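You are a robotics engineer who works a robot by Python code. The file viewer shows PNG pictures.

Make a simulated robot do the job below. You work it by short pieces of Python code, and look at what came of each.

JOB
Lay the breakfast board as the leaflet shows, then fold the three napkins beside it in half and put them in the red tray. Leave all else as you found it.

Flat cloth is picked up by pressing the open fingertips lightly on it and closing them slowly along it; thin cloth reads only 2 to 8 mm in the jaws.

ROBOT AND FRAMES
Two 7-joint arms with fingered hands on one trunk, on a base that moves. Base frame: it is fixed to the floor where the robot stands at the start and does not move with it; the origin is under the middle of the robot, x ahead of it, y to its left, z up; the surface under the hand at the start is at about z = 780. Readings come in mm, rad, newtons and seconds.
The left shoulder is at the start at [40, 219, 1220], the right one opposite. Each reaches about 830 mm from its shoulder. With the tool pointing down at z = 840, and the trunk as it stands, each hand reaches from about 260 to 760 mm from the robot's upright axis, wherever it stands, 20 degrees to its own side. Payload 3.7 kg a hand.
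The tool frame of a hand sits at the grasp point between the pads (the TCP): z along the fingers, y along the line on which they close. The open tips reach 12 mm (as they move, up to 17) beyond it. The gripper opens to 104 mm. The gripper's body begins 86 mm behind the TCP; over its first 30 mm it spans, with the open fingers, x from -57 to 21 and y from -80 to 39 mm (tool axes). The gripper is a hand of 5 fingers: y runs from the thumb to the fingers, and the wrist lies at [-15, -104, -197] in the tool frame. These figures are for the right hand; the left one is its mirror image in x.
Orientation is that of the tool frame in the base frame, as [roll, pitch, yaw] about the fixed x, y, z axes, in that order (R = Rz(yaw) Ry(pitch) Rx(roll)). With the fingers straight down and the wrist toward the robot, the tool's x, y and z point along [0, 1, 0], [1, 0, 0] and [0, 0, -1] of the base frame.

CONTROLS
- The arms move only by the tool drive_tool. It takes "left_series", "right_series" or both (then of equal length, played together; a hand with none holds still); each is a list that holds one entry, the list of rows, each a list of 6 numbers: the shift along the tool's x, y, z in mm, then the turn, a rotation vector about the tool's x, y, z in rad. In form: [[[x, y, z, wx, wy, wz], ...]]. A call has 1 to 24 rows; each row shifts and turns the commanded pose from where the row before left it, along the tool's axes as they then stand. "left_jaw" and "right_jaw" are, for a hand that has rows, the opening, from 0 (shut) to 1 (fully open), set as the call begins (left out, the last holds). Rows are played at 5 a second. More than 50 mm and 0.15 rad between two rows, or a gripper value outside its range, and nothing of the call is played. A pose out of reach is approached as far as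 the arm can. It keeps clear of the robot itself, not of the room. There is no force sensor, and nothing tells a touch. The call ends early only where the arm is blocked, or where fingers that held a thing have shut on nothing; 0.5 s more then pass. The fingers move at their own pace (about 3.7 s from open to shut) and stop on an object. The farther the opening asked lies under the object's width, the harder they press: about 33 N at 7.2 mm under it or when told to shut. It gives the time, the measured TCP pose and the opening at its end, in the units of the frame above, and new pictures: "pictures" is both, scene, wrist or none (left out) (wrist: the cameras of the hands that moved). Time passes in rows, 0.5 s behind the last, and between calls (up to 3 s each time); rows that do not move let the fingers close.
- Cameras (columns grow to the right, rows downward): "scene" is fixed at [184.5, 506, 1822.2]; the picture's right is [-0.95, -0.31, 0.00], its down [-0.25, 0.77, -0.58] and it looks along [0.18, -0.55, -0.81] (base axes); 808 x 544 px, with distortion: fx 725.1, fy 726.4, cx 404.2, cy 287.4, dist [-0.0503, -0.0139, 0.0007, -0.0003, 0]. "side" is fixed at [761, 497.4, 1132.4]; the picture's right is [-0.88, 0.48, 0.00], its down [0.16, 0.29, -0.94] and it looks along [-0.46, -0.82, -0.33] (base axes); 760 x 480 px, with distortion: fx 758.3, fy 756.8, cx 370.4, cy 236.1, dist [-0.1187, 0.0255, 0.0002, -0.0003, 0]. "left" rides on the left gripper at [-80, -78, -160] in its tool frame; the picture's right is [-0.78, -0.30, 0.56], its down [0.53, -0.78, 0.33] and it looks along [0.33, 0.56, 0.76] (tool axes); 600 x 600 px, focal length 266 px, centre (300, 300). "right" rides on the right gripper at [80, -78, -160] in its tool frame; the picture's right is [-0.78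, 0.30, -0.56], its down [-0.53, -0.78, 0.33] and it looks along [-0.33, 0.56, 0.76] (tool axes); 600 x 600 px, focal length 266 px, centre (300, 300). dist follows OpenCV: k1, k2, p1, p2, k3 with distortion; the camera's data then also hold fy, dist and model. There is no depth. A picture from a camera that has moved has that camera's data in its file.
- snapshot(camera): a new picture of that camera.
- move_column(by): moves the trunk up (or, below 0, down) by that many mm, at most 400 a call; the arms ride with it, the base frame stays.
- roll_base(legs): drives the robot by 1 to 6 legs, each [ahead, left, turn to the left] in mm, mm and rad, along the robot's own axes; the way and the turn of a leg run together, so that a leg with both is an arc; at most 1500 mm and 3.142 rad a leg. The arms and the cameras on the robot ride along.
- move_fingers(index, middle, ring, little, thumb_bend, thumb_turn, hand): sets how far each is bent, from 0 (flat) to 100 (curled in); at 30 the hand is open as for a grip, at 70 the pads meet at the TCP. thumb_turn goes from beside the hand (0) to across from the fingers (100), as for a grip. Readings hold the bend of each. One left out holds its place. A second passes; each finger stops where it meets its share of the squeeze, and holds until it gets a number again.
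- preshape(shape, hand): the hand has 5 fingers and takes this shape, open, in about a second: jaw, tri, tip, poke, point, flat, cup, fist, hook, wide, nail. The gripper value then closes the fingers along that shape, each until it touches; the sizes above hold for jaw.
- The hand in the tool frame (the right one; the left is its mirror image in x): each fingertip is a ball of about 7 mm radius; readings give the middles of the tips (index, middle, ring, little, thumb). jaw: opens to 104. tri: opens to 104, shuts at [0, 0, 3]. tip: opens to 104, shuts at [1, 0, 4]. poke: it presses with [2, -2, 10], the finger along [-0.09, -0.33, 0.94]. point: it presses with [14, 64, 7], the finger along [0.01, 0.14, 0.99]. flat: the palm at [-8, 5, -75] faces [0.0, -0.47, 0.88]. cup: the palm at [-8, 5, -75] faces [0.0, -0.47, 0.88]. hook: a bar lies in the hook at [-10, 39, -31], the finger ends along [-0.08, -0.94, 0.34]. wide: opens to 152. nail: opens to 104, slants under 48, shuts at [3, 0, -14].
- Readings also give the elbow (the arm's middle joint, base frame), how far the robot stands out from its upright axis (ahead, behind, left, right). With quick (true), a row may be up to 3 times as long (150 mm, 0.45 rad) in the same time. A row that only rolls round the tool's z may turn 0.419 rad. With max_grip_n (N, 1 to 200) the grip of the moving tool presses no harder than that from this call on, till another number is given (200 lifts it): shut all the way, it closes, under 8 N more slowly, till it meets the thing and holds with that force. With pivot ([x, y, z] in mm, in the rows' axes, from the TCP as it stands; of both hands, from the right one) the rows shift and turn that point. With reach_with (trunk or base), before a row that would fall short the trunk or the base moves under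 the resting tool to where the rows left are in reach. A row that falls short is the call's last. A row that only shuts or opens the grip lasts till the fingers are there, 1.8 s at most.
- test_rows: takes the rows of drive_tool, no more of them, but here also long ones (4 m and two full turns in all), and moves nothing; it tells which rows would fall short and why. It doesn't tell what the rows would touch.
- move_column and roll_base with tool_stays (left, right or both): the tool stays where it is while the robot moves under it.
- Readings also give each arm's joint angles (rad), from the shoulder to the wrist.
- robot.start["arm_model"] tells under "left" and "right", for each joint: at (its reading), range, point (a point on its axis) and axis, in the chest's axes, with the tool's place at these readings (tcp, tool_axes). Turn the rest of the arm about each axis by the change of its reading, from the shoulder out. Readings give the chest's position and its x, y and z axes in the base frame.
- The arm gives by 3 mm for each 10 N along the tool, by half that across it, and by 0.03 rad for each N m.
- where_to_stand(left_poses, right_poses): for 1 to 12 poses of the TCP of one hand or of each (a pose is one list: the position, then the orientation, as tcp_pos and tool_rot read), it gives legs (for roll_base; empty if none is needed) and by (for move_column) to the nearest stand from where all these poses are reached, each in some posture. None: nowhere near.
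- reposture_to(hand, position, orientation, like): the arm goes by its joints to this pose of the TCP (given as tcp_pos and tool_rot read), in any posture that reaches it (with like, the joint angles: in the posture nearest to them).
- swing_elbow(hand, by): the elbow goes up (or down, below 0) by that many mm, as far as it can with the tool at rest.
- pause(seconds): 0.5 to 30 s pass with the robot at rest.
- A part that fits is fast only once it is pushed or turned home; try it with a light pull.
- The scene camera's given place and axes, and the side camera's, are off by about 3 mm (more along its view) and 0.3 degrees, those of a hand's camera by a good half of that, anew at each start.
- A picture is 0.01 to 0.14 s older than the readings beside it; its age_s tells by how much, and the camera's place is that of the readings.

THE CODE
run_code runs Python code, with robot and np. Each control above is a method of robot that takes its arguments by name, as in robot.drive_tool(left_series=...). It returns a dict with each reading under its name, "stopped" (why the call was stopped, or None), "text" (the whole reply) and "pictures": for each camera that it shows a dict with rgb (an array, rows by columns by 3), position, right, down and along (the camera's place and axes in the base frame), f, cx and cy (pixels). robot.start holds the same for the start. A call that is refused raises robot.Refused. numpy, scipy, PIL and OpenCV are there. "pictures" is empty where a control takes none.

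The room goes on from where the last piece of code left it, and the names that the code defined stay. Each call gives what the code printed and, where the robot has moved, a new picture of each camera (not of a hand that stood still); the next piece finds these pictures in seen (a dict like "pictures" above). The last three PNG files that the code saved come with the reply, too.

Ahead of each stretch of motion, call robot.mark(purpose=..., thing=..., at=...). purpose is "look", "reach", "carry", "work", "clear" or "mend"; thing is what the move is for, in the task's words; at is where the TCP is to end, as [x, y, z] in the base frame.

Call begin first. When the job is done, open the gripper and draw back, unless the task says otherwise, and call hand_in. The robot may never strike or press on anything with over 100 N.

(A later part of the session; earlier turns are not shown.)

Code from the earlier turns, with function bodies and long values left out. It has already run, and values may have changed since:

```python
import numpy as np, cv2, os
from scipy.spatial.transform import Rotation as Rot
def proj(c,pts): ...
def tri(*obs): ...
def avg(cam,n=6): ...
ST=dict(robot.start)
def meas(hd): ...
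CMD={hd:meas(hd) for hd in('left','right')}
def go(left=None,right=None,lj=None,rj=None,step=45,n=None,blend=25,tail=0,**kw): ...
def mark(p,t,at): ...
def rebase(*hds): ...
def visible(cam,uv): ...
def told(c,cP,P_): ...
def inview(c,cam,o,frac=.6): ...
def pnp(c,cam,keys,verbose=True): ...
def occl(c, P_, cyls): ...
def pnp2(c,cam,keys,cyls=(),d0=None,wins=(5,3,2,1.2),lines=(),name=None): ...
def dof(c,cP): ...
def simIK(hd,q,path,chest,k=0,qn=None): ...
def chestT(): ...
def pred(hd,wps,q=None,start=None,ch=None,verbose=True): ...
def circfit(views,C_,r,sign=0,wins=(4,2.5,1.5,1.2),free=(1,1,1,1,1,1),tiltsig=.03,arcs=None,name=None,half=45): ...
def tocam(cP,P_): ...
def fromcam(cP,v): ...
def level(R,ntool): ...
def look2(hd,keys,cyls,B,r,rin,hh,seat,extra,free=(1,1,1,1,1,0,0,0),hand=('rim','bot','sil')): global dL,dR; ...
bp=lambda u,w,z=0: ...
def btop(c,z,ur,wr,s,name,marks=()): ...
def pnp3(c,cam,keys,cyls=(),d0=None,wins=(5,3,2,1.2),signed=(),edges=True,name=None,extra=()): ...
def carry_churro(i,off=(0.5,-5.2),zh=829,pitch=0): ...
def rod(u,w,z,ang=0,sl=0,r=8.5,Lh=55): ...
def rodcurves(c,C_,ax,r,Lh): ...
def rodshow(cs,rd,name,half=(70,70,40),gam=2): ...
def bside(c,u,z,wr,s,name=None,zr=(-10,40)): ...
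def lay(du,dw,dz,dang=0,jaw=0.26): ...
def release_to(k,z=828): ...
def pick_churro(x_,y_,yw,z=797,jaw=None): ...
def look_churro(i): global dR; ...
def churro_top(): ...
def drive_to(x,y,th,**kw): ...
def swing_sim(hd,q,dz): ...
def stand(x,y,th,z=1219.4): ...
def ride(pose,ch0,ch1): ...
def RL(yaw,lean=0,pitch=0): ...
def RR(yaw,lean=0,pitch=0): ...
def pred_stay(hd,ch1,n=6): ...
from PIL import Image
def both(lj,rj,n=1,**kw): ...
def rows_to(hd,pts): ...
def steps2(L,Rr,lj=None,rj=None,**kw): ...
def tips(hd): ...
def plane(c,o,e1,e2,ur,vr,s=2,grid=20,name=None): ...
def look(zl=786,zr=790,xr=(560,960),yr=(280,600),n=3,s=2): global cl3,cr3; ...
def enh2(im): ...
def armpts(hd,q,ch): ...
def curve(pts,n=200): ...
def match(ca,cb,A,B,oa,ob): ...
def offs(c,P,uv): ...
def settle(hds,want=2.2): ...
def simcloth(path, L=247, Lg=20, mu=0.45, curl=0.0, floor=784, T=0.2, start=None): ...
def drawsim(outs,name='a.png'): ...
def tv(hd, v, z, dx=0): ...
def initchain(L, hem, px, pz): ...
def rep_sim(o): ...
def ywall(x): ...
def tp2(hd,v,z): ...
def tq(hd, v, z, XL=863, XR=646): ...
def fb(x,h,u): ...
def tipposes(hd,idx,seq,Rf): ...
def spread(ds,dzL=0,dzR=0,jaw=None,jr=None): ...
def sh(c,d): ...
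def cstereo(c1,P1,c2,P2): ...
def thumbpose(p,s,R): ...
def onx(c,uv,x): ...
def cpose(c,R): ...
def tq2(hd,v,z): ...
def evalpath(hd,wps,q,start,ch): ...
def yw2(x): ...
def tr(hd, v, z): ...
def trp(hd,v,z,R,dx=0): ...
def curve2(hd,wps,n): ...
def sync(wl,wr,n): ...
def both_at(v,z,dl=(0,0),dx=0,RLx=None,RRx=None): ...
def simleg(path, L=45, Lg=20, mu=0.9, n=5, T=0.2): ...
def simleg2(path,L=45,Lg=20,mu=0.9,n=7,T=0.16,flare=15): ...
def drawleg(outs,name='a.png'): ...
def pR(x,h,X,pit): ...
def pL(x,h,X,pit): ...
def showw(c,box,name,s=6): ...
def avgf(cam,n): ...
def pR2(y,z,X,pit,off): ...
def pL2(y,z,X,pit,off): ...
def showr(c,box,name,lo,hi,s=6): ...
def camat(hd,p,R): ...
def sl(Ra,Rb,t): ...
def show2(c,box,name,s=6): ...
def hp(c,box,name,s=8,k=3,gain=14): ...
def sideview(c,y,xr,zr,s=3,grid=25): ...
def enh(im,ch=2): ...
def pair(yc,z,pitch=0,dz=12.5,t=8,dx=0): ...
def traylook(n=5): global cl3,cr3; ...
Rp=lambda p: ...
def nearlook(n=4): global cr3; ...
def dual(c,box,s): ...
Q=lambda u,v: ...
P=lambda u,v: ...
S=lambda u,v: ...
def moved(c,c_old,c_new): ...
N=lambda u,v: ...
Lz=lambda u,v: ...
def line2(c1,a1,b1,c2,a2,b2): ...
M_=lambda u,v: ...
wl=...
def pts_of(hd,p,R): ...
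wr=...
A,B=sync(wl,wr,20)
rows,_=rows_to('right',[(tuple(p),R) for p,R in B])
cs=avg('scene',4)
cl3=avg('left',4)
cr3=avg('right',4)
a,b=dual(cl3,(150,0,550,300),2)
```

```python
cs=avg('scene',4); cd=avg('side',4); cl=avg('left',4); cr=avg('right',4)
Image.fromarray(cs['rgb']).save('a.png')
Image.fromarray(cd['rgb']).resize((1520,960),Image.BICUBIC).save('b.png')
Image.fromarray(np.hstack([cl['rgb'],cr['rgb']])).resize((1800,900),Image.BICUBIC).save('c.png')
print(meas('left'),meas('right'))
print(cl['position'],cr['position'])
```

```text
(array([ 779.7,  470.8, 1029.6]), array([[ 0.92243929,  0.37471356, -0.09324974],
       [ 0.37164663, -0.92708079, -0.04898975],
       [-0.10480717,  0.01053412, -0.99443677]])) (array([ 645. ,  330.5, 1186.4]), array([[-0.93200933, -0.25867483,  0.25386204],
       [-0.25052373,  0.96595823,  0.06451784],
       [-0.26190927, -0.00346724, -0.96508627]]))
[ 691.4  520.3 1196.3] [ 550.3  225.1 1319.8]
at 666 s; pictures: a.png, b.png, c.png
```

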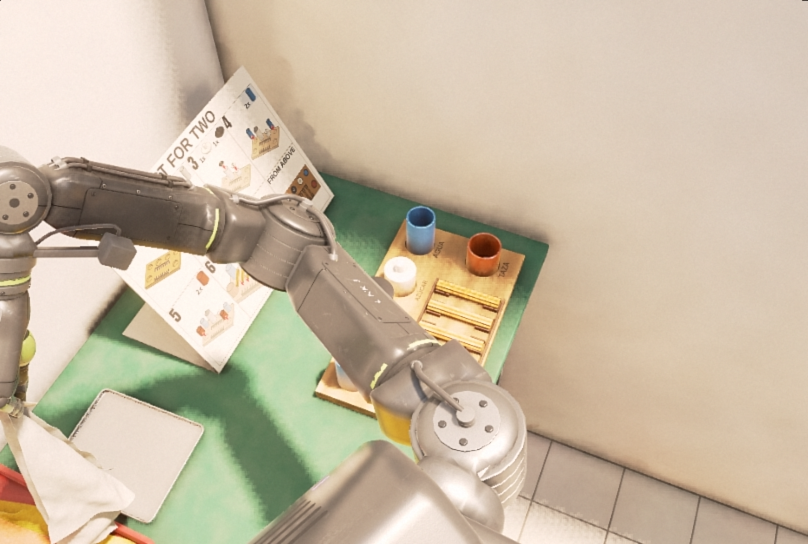

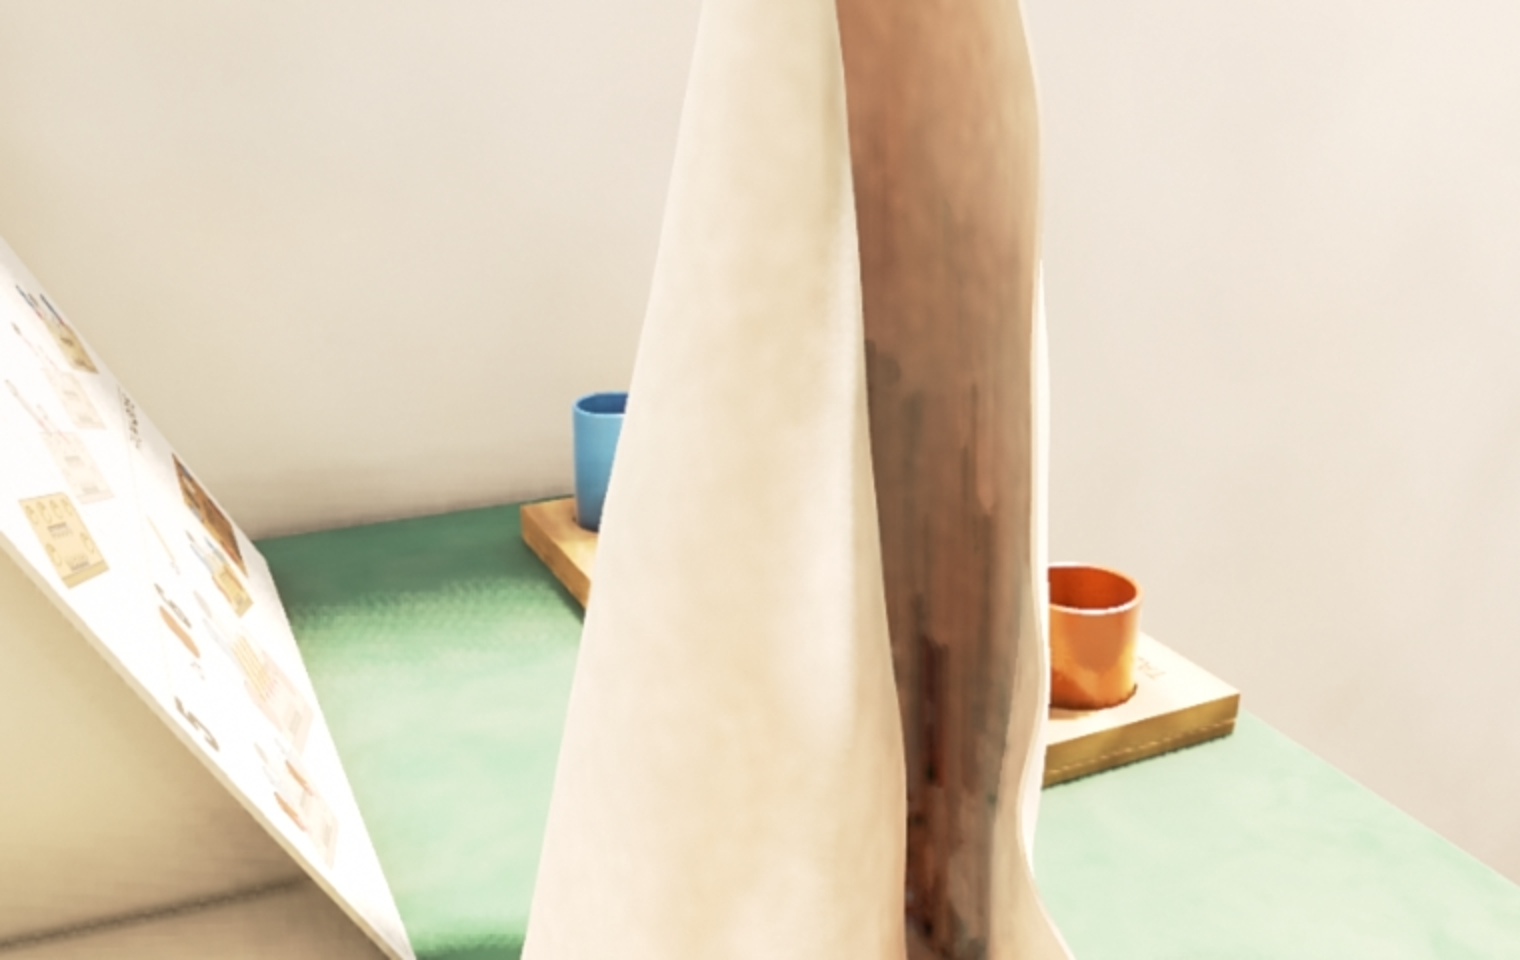

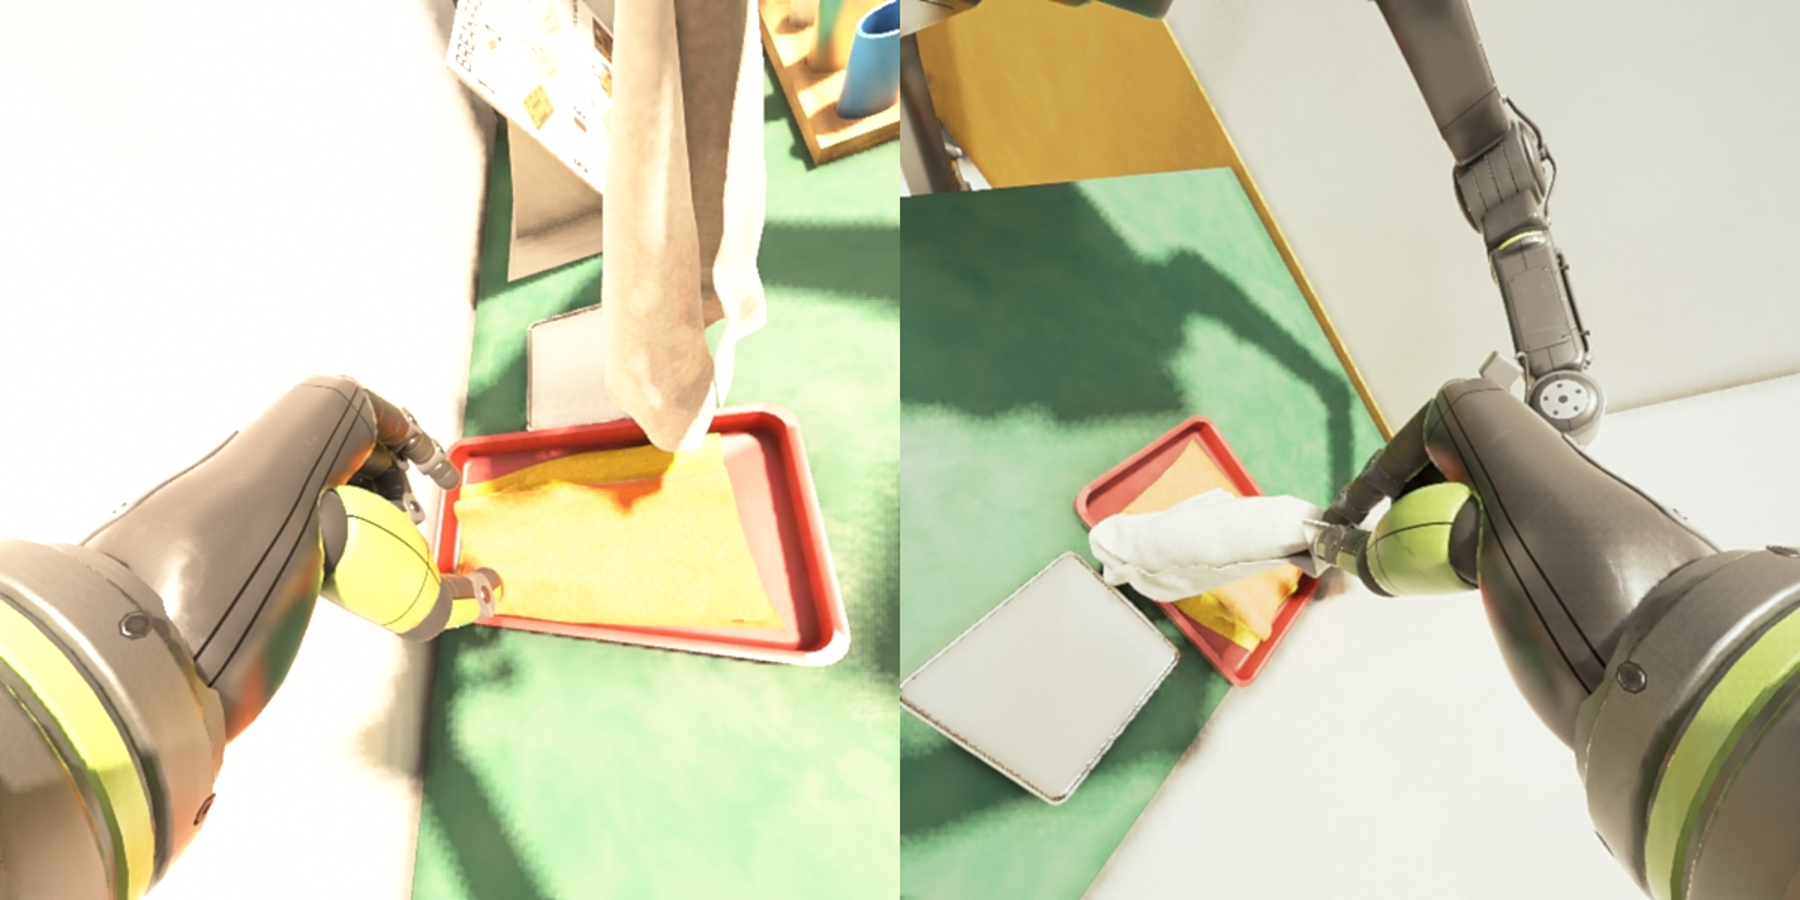

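```python
c1=robot.snapshot(camera='left')['pictures']['left']
c2=robot.snapshot(camera='left')['pictures']['left']
print(np.abs(c1['rgb'].astype(float)-c2['rgb'])[0:320,390:530].mean(), np.abs(c1['rgb'].astype(float)-c2['rgb'])[400:520,390:530].mean())
cl=avg('left',3); cs=avg('scene',3); cr=avg('right',3); cd=avg('side',2)
a,b=dual(cl,(380,100,540,320),5); Image.fromarray(np.hstack([a,b])).save('a.png')
a,b=dual(cs,(0,384,160,544),5); Image.fromarray(np.hstack([a,b])).save('b.png')
a,b=dual(cr,(110,300,310,420),5); Image.fromarray(np.vstack([a,b])).save('c.png')
```

```text
15.567373511904762 18.760099206349206
at 666 s; pictures: a.png, b.png, c.png
```

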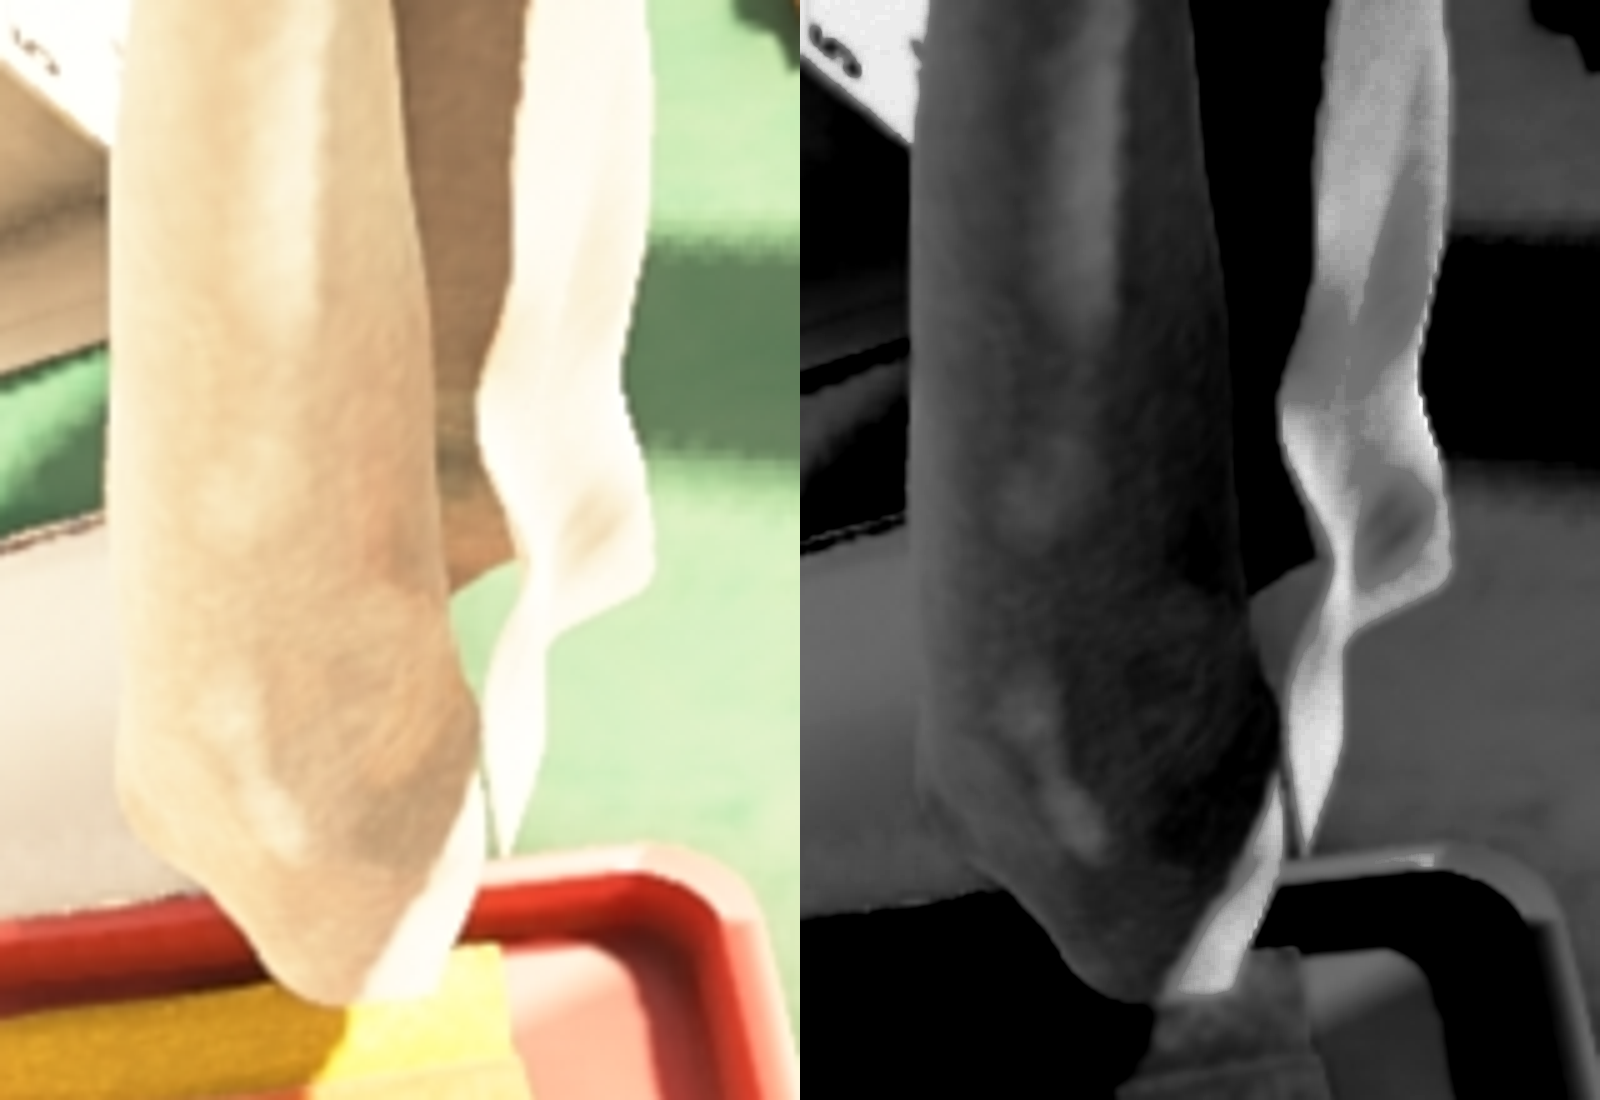

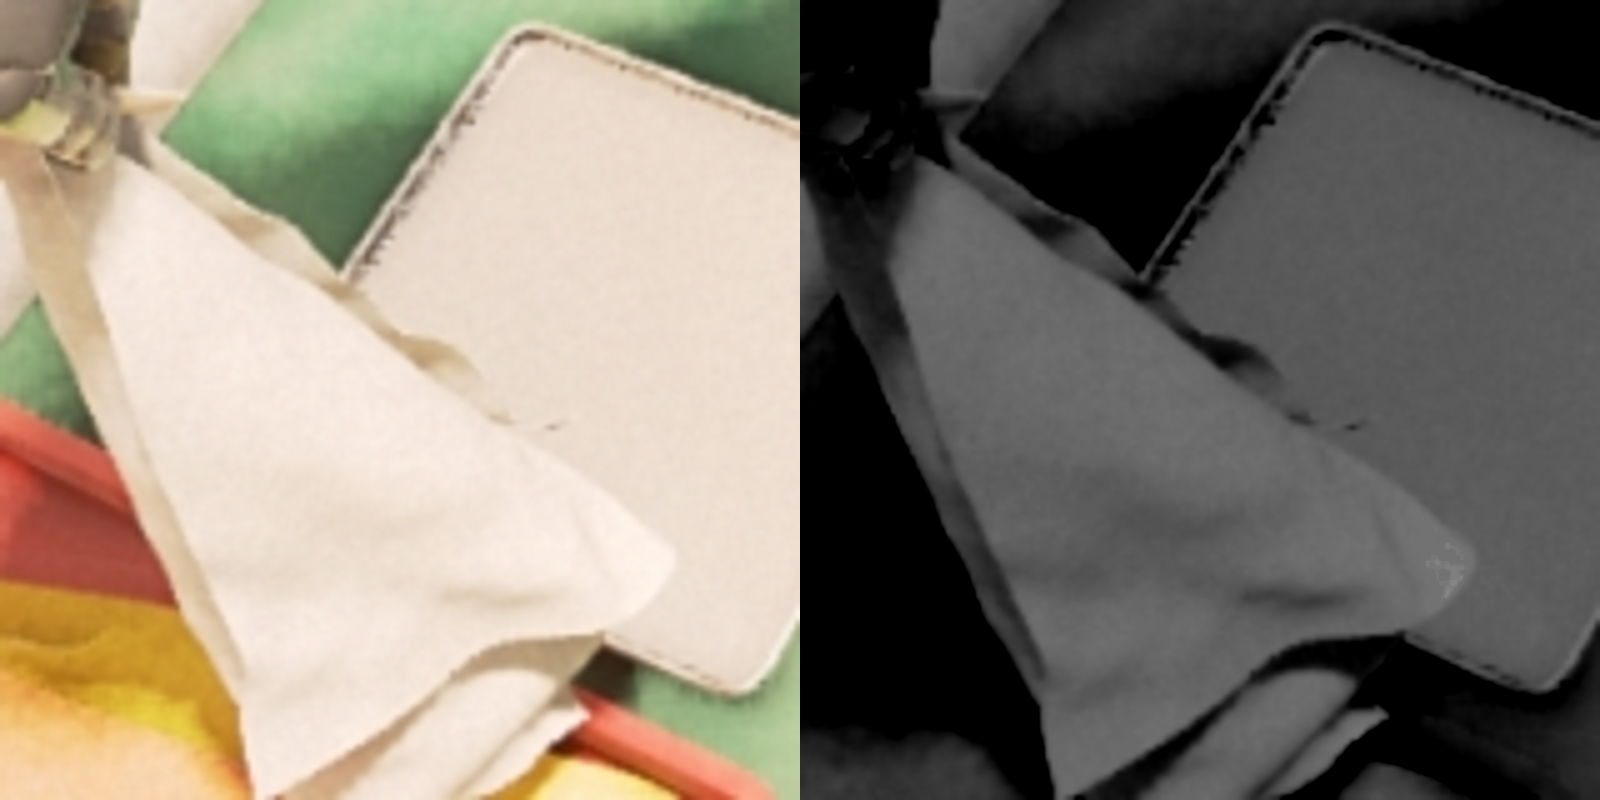

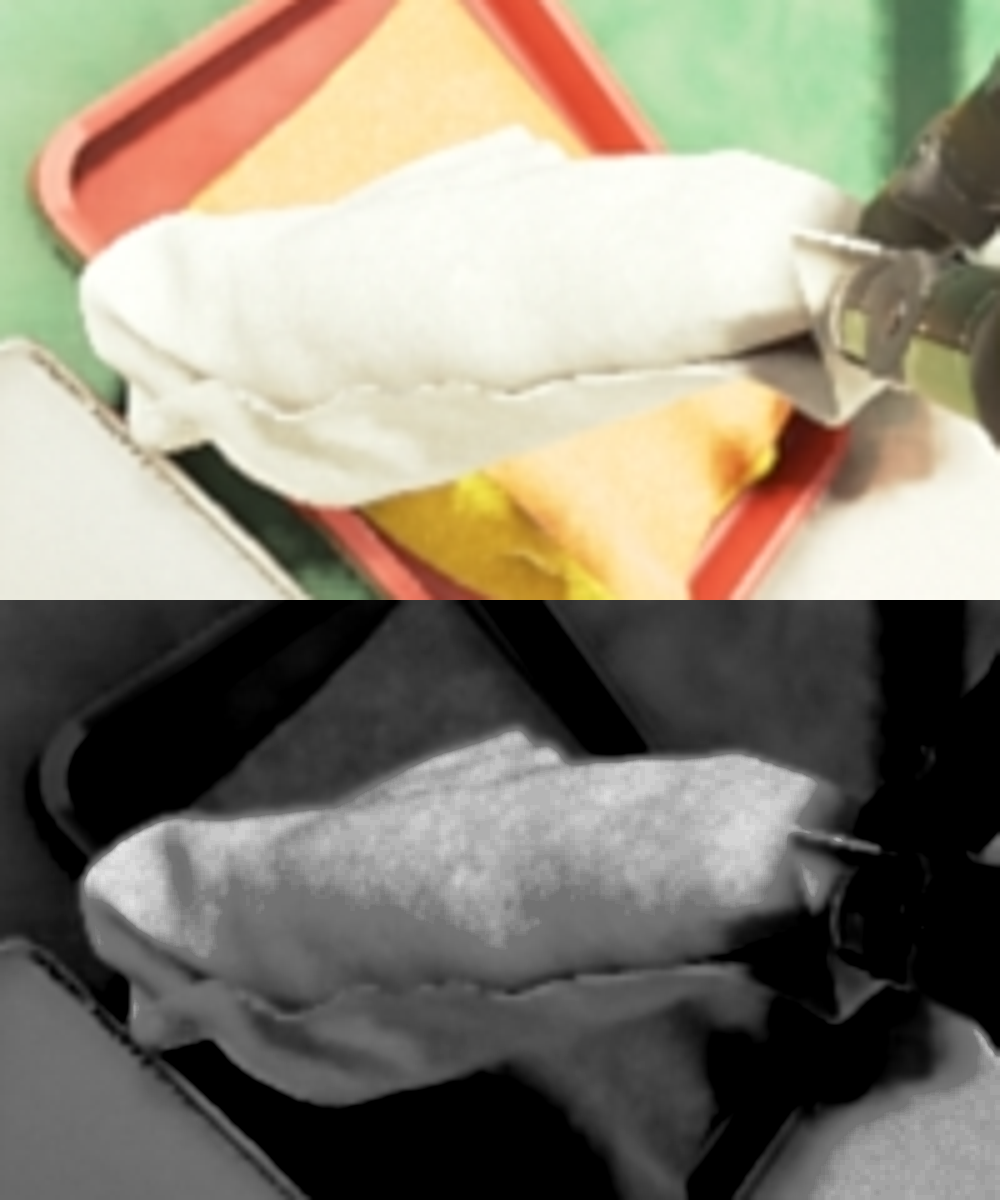

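```python
def L_(u,v): return (380+u/5-0.4,100+v/5-0.4)
def S_(u,v): return (0+u/5-0.4,384+v/5-0.4)
def R_(u,v): return (110+u/5-0.4,300+v/5-0.4)
print('A',tri((cl,L_(503,857)),(cr,R_(520,127))), tri((cl,L_(503,857)),(cr,R_(520,127)),(cs,S_(255,805))))
print('B',tri((cs,S_(560,425)),(cr,R_(135,442))))
print('C',tri((cl,L_(440,992)),(cs,S_(588,712))))
print('flute -x',tri((cl,L_(650,570)),(cs,S_(675,560)),(cr,R_(85,285))))
print('flute +x',tri((cl,L_(120,800)),(cr,R_(340,503))))
print('A edge kink', tri((cl,L_(525,560)),(cs,S_(243,680))))
A=tri((cl,L_(503,857)),(cr,R_(520,127)))[0]
print(proj(cs,A),proj(cd,A))
Image.fromarray(cd['rgb']).resize((1520,960),Image.BICUBIC).save('b.png')
Image.fromarray(cl['rgb'][:320,360:560]).resize((800,1280),Image.BICUBIC).save('a.png')
```

```text
A (array([654.9, 403.9, 972.2]), [1.8, 0.8]) (array([654.4, 404.3, 970.8]), [3.0, 0.6, 1.4])
B (array([652.6, 290.5, 933.7]), [0.4, 0.5])
C (array([657.2, 344.2, 813. ]), [9.6, 9.3])
flute -x (array([613.5, 311.8, 917. ]), [6.3, 2.6, 3.9])
flute +x (array([719.8, 323.1, 890. ]), [2.1, 1.7])
A edge kink (array([ 649.2,  384.4, 1015.4]), [5.0, 2.9])
[[ 49.09009991 542.67532125]] [[562.79692138 665.77302158]]
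at 666 s; pictures: b.png, a.png
```

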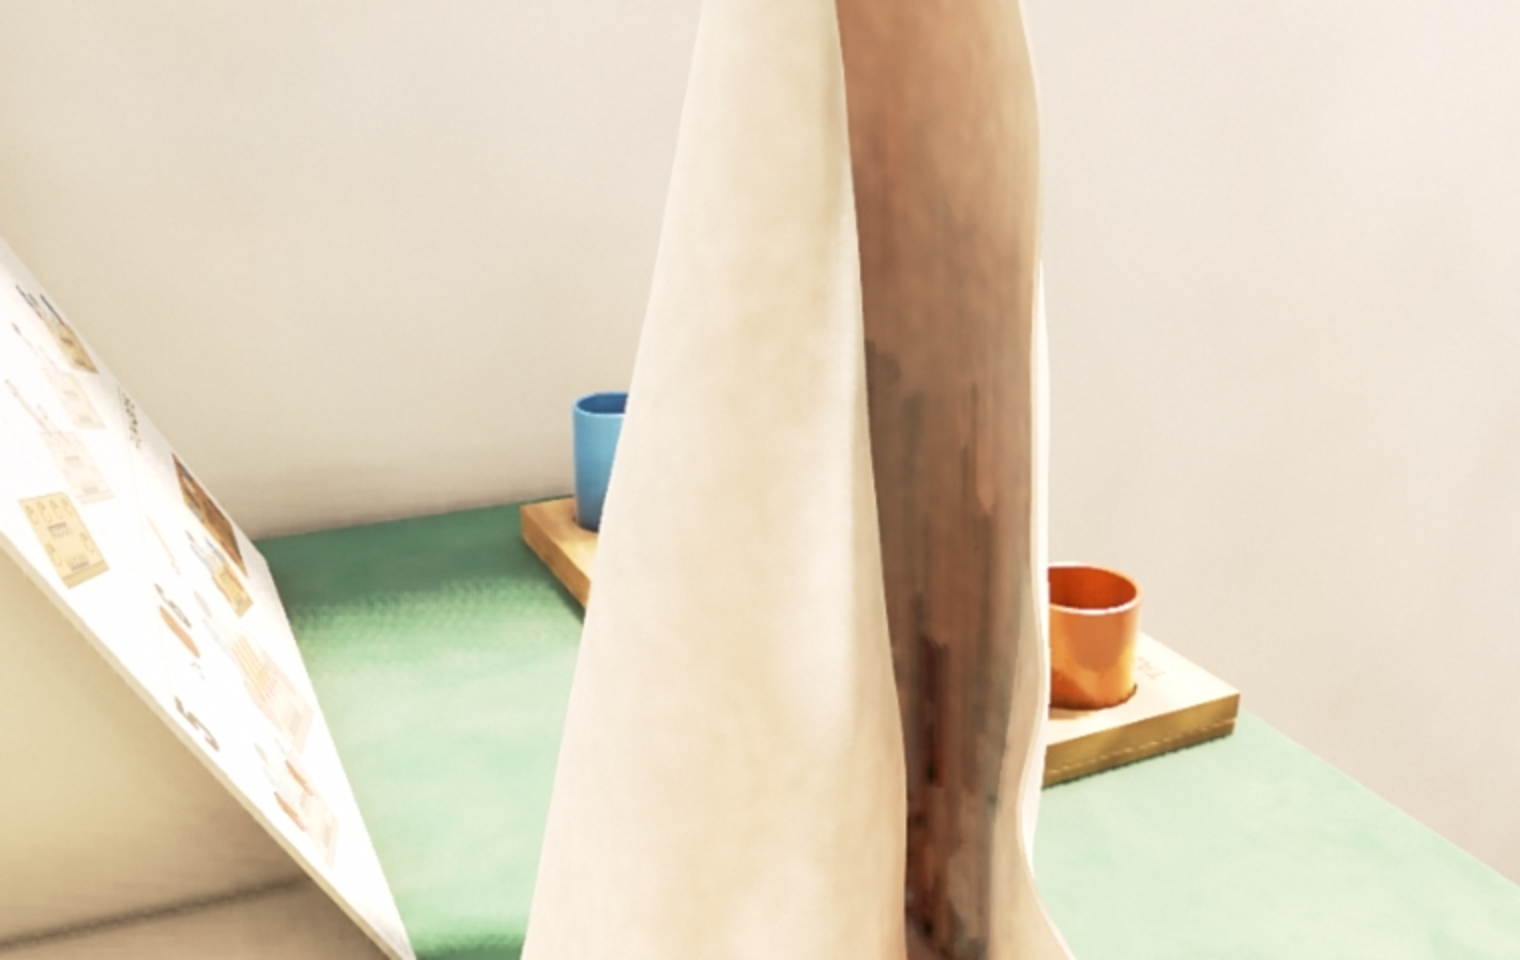

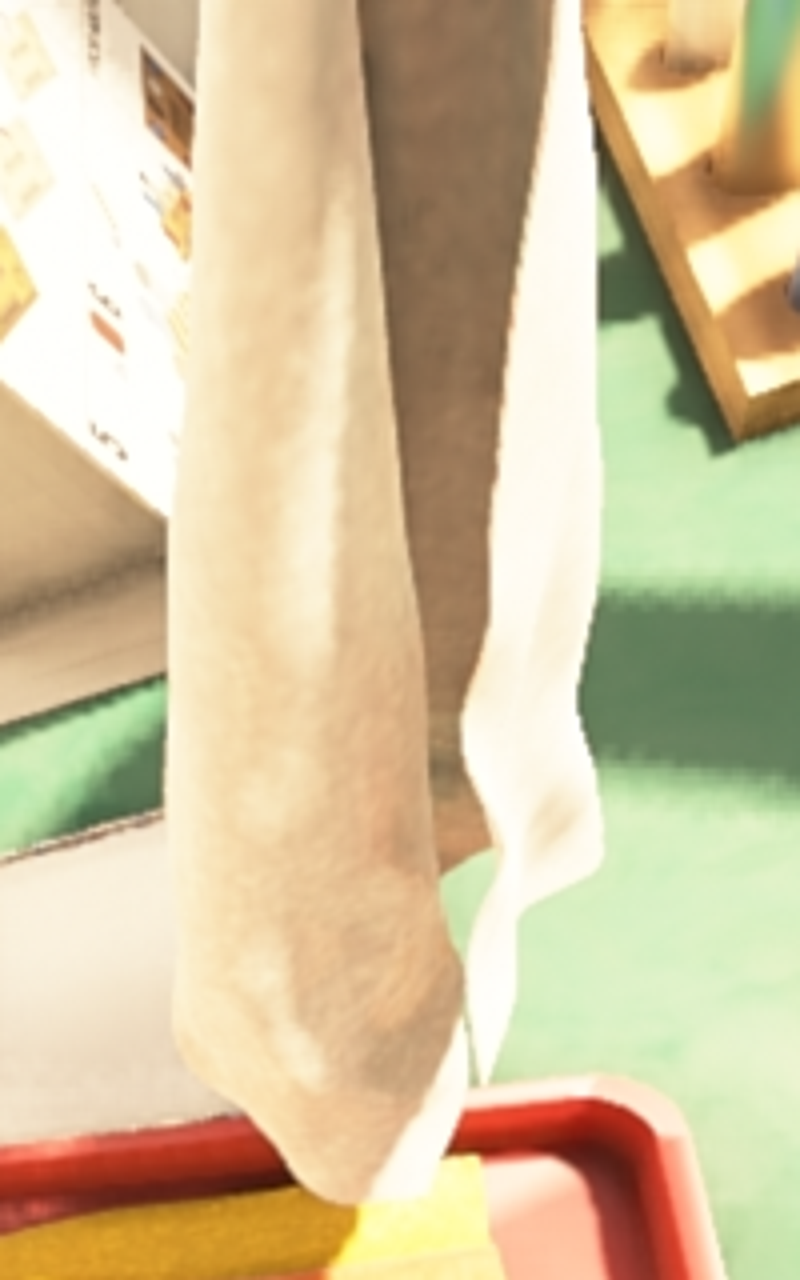

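```python
A=np.array([654.5,404,971.])
print('hem dir',line2(cl,L_(503,857),L_(487,690),cs,S_(255,805),S_(243,690)))
print('other dir',line2(cl,L_(503,857),L_(545,720),cs,S_(258,802),S_(440,680)))
# points along the bottom edge and hem, via epipolar search
def epi(c1,uv,c2,poly):
    best=None
    poly=np.array(poly,float)
    for i in range(len(poly)-1):
        for t in np.linspace(0,1,30):
            q=poly[i]*(1-t)+poly[i+1]*t
            p,e=tri((c1,uv),(c2,tuple(q)))
            if best is None or sum(e)<best[0]: best=(sum(e),p,q)
    return best
hemS=[S_(*a) for a in [(255,805),(243,690),(200,560),(140,420),(90,270),(55,170)]]
botS=[S_(*a) for a in [(258,802),(350,745),(440,680),(490,645),(610,630),(675,560)]]
for uv in [(490,780),(487,700),(500,640),(523,570),(480,410),(510,290),(515,140)]:
    print('hem',uv,epi(cl,L_(*uv),cs,hemS))
for uv in [(525,790),(545,730),(550,640),(600,612),(650,575)]:
    print('bot',uv,epi(cl,L_(*uv),cs,botS))
Rg=RL(-20,-50,0); print(Rg.round(2))
P=A+np.array([-6,-17,7.])
q,_=pred('left',[(P-45*Rg[:,2],Rg),(P,Rg),(np.array([780,340,1030.]),RL(-60,-15,0)),(np.array([865,300,1085.]),RL(-94.5,20,0))])
print(pts_of('left',P,Rg).round())
print(ST['left_joint angles'],ST['right_joint angles'])
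```

```text
hem dir (array([ 0.  , -0.5 ,  0.87]), np.float64(0.79))
other dir (array([0.38, 0.87, 0.3 ]), np.float64(0.42))
hem (490, 780) (0.5, array([656.2, 394.7, 981.4]), array([ 49.35862069, 532.70344828]))
hem (487, 700) (0.1, array([655.8, 388.1, 993.9]), array([ 48.44827586, 523.97931034]))
hem (500, 640) (0.5, array([ 654.2,  385.2, 1004.4]), array([ 47.31034483, 518.91034483]))
hem (523, 570) (0.5, array([ 651.4,  383.5, 1016.2]), array([ 46.12413793, 515.32413793]))
hem (480, 410) (0.30000000000000004, array([ 655.1,  373. , 1037.6]), array([ 40.7862069, 499.1862069]))
hem (510, 290) (0.5, array([ 652.3,  370.4, 1053.2]), array([ 38.35862069, 492.70344828]))
hem (515, 140) (0.30000000000000004, array([ 651.7,  366.3, 1069.9]), array([ 34.63448276, 484.0137931 ]))
bot (525, 790) (0.1, array([647.3, 381.5, 953.5]), array([ 70.84137931, 531.70344828]))
bot (545, 730) (0.2, array([641.5, 369.5, 951.7]), array([ 80.77241379, 524.53103448]))
bot (550, 640) (0.2, array([624.9, 314.6, 899. ]), array([128.77241379, 501.87586207]))
bot (600, 612) (0.1, array([618.8, 320.7, 913.6]), array([126.97931034, 503.80689655]))
bot (650, 575) (0.2, array([612.8, 324.9, 927.2]), array([126.08275862, 504.77241379]))
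[[ 0.22  0.94 -0.26]
 [ 0.6  -0.34 -0.72]
 [-0.77  0.   -0.64]]
[ 660.  419. 1007.] q [ 1.18  0.91 -1.43  2.03  1.06 -0.51  1.37] elb [ 512.  880. 1141.] ey 797.0 880.0 ez 1141.0 margin j4 0.49 res 0.0
[648. 387. 978.] q [ 1.08  0.8  -1.4   2.    0.85 -0.54  1.49] elb [ 520.  854. 1110.] ey 854.0 880.0 ez 1110.0 margin j4 0.49 res 0.0
[ 780.  340. 1030.] q [ 1.52  0.26 -1.48  1.05  1.81 -1.   -0.1 ] elb [ 598.  689. 1205.] ey 689.0 854.0 ez 1110.0 margin j4 0.51 res 0.0
[ 865.  300. 1085.] q [ 1.63 -0.11 -1.38  0.41  1.82 -1.09 -1.17] elb [ 580.  574. 1241.] ey 574.0 689.0 ez 1205.0 margin j2 0.29 res 0.0
[[ 647.  384.  975.]
 [ 692.  404. 1004.]
 [ 726.  453. 1013.]
 [ 676.  463.  974.]
 [ 628.  476. 1042.]
 [ 635.  525. 1063.]
 [ 606.  573. 1093.]
 [ 600.  481. 1142.]]
[1.487, 0.618, -1.41, 1.361, 1.775, -1.065, -0.323] [1.435, 0.482, -0.794, 1.597, 1.824, -1.689, -0.902]
at 666 s; pictures: none, as the robot has not moved
```

```python
pr0,Rr0=meas('right')
for yr,yaw in [(290,85.5),(280,85.5),(290,80)]:
    prn=np.array([655,yr,1186.]); Rz=Rot.from_euler('z',yaw-105,degrees=True).as_matrix()
    Pn=prn+Rz@(P-pr0); Rg=RL(-20+yaw-105,-50,0)
    print('---',yr,yaw,Pn.round())
    pred('right',[(prn,RR(yaw,13,0))])
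    pred('left',[(Pn-50*Rg[:,2],Rg),(Pn,Rg),(np.array([790,300,1030.]),RL(-70,-15,0)),(np.array([865,270,1085.]),RL(-94.5,20,0))])
print(pts_of('left',Pn,Rg).round())
```

```text
--- 290 85.5 [677. 342. 978.]
[ 655.  290. 1186.] q [ 1.43  0.6  -0.79  1.66  1.73 -1.62 -0.65] elb [ 450.   36. 1194.] ey 36.0 66.0 ez 1193.0 margin j6 0.32 res 0.0
[ 702.  372. 1010.] q [ 1.24  0.63 -1.38  1.54  1.94 -0.67  0.34] elb [ 559.  805. 1135.] ey 797.0 805.0 ez 1135.0 margin j5 0.93 res 0.0
[677. 342. 978.] q [ 1.21  0.58 -1.45  1.57  1.84 -0.56  0.43] elb [ 561.  790. 1123.] ey 790.0 805.0 ez 1123.0 margin j5 0.93 res 0.0
[ 790.  300. 1030.] q [ 1.51  0.   -1.39  0.61  1.9  -1.16 -0.47] elb [ 590.  608. 1204.] ey 608.0 790.0 ez 1123.0 margin j2 0.40 res 0.0
[ 865.  270. 1085.] q [ 1.61 -0.33 -0.18  0.12  0.68 -1.18 -1.31] elb [ 557.  523. 1249.] ey 523.0 608.0 ez 1204.0 margin j2 0.07 res 7.7
--- 280 85.5 [677. 332. 978.]
[ 655.  280. 1186.] q [ 1.42  0.62 -0.79  1.65  1.74 -1.63 -0.67] elb [ 446.   32. 1194.] ey 32.0 66.0 ez 1193.0 margin j6 0.32 res 0.0
[ 702.  362. 1010.] q [ 1.25  0.6  -1.39  1.52  1.92 -0.66  0.36] elb [ 562.  797. 1135.] ey 795.0 797.0 ez 1135.0 margin j5 0.94 res 0.0
[677. 332. 978.] q [ 1.22  0.55 -1.46  1.55  1.82 -0.55  0.45] elb [ 565.  782. 1123.] ey 782.0 797.0 ez 1123.0 margin j5 0.94 res 0.0
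[ 790.  300. 1030.] q [ 1.51  0.   -1.39  0.61  1.9  -1.16 -0.47] elb [ 590.  608. 1203.] ey 608.0 782.0 ez 1123.0 margin j2 0.40 res 0.0
[ 865.  270. 1085.] q [ 1.61 -0.33 -0.18  0.12  0.68 -1.18 -1.31] elb [ 557.  523. 1249.] ey 523.0 608.0 ez 1203.0 margin j2 0.07 res 7.7
--- 290 80 [682. 340. 978.]
[ 655.  290. 1186.] q [ 1.43  0.61 -0.8   1.7   1.68 -1.6  -0.55] elb [ 447.   33. 1195.] ey 33.0 66.0 ez 1193.0 margin j6 0.32 res 0.0
[ 709.  367. 1010.] q [ 1.23  0.56 -1.33  1.4   2.05 -0.8   0.16] elb [ 566.  784. 1130.] ey 784.0 797.0 ez 1130.0 margin j5 0.82 res 0.0
[682. 340. 978.] q [ 1.19  0.52 -1.39  1.45  1.97 -0.68  0.22] elb [ 565.  774. 1116.] ey 774.0 784.0 ez 1116.0 margin j5 0.82 res 0.0
[ 790.  300. 1030.] q [ 1.52  0.   -1.4   0.61  1.91 -1.15 -0.47] elb [ 590.  608. 1204.] ey 608.0 774.0 ez 1116.0 margin j2 0.40 res 0.0
[ 865.  270. 1085.] q [ 1.61 -0.33 -0.19  0.12  0.69 -1.18 -1.31] elb [ 557.  523. 1249.] ey 523.0 608.0 ez 1204.0 margin j2 0.07 res 7.7
[[ 680.  338.  975.]
 [ 728.  337. 1003.]
 [ 780.  367. 1012.]
 [ 740.  397.  974.]
 [ 701.  429. 1042.]
 [ 728.  470. 1063.]
 [ 722.  527. 1093.]
 [ 677.  445. 1142.]]
at 666 s; pictures: none, as the robot has not moved
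```

```python
prn=np.array([650,300,1186.]); Rz=Rot.from_euler('z',85.5-105,degrees=True).as_matrix()
Pn=prn+Rz@(P-pr0); Rg=RL(-40,-48,0)
pre=Pn-62*Rg[:,2]; print(Pn,pre)
pred('left',[(pre,Rg)])
mark('reach','white napkin',pre)
rebase('right')
r=go(left=[(pre,Rg)],right=[(prn,RR(85.5,13,0.4))],lj=0.36,n=12)
print(ST['left_elbow'] if 'left_elbow' in ST else [k for k in ST])
```

```text
[672.15933277 352.09092024 977.6       ] [ 701.7757585   387.38640201 1019.08609759]
[ 702.  387. 1019.] q [ 1.27  0.67 -1.38  1.57  1.93 -0.7   0.35] elb [ 556.  816. 1145.] ey 797.0 816.0 ez 1145.0 margin j5 0.93 res 0.0
left t 668.7 pos [ 701.2  388.5 1019.1] err [-0.6  1.1  0. ] [ 0.002 -0.004 -0.006] w 38.2 q [1.272, 0.677, -1.381, 1.578, 1.93, -0.702, 0.346] stop None
right t 668.7 pos [ 649.8  299.1 1185.3] err [-0.2 -0.9 -0.7] [-0.001  0.007  0.   ] w 0.0 q [1.426, 0.586, -0.792, 1.688, 1.723, -1.62, -0.613] stop None
[553.1, 818.2, 1146.8]
at 669 s; pictures: scene, right, left, side
```

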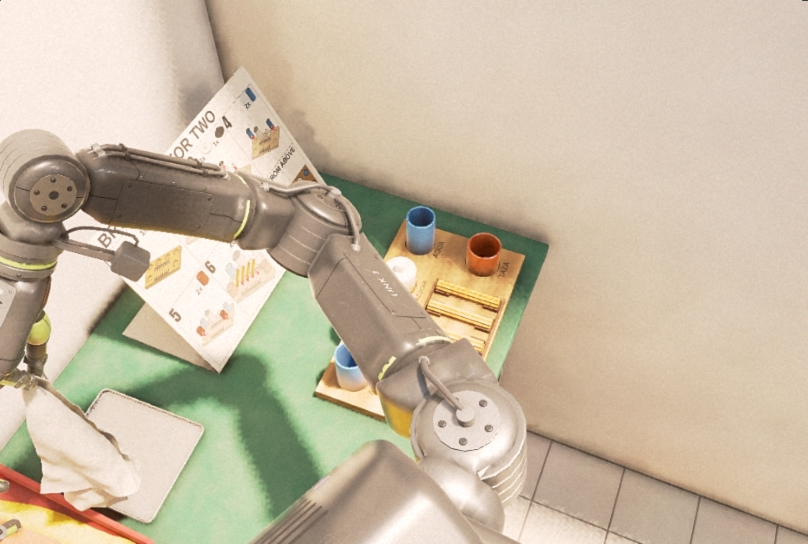

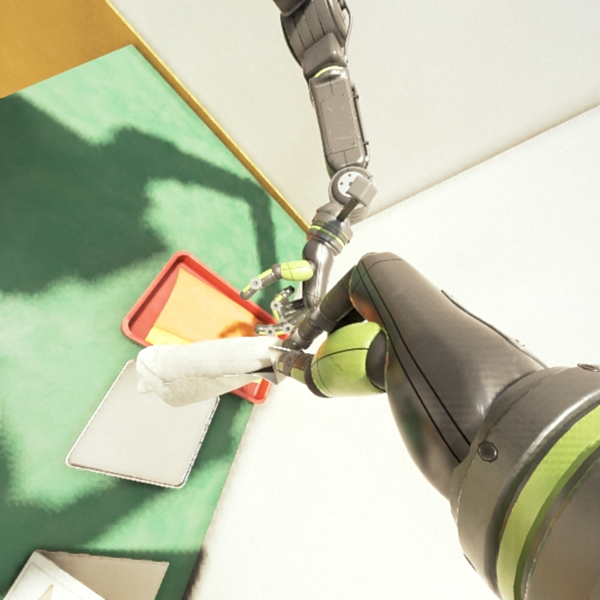

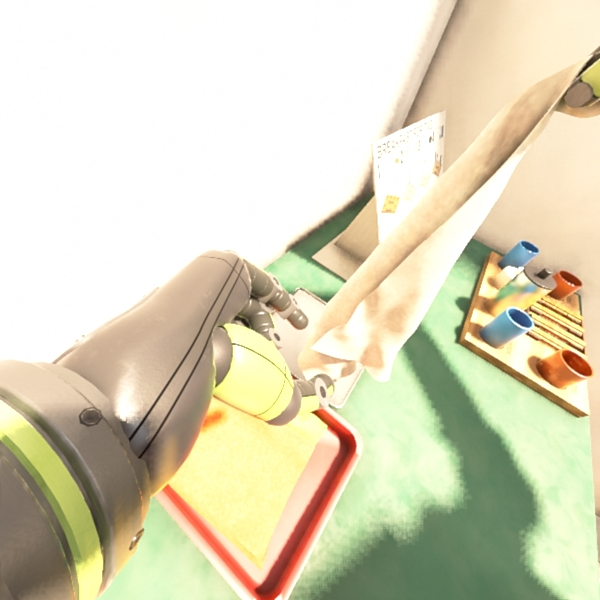

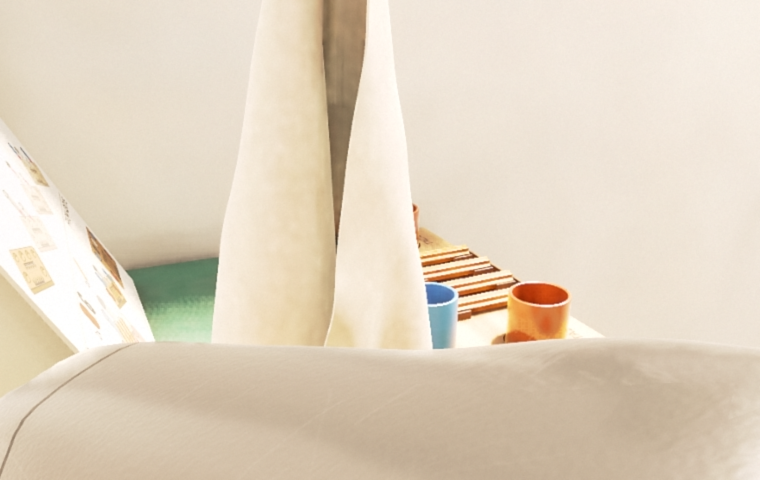

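```python
cl=avg('left',3); cs=avg('scene',3); cr=avg('right',3); cd=avg('side',2)
a,b=dual(cl,(270,230,450,410),5); Image.fromarray(np.hstack([a,b])).save('a.png')
a,b=dual(cs,(0,374,160,544),5); Image.fromarray(np.hstack([a,b])).save('b.png')
a,b=dual(cr,(120,280,320,420),5); Image.fromarray(np.vstack([a,b])).save('c.png')
An=prn+Rz@(A-pr0); print(An,proj(cl,An),proj(cs,An),proj(cr,An))
```

```text
[683.48989832 366.11298443 970.6       ] [[322.52745205 369.49976536]] [[ 46.89537508 505.59437213]] [[218.19601786 330.07972045]]
at 669 s; pictures: a.png, b.png, c.png
```

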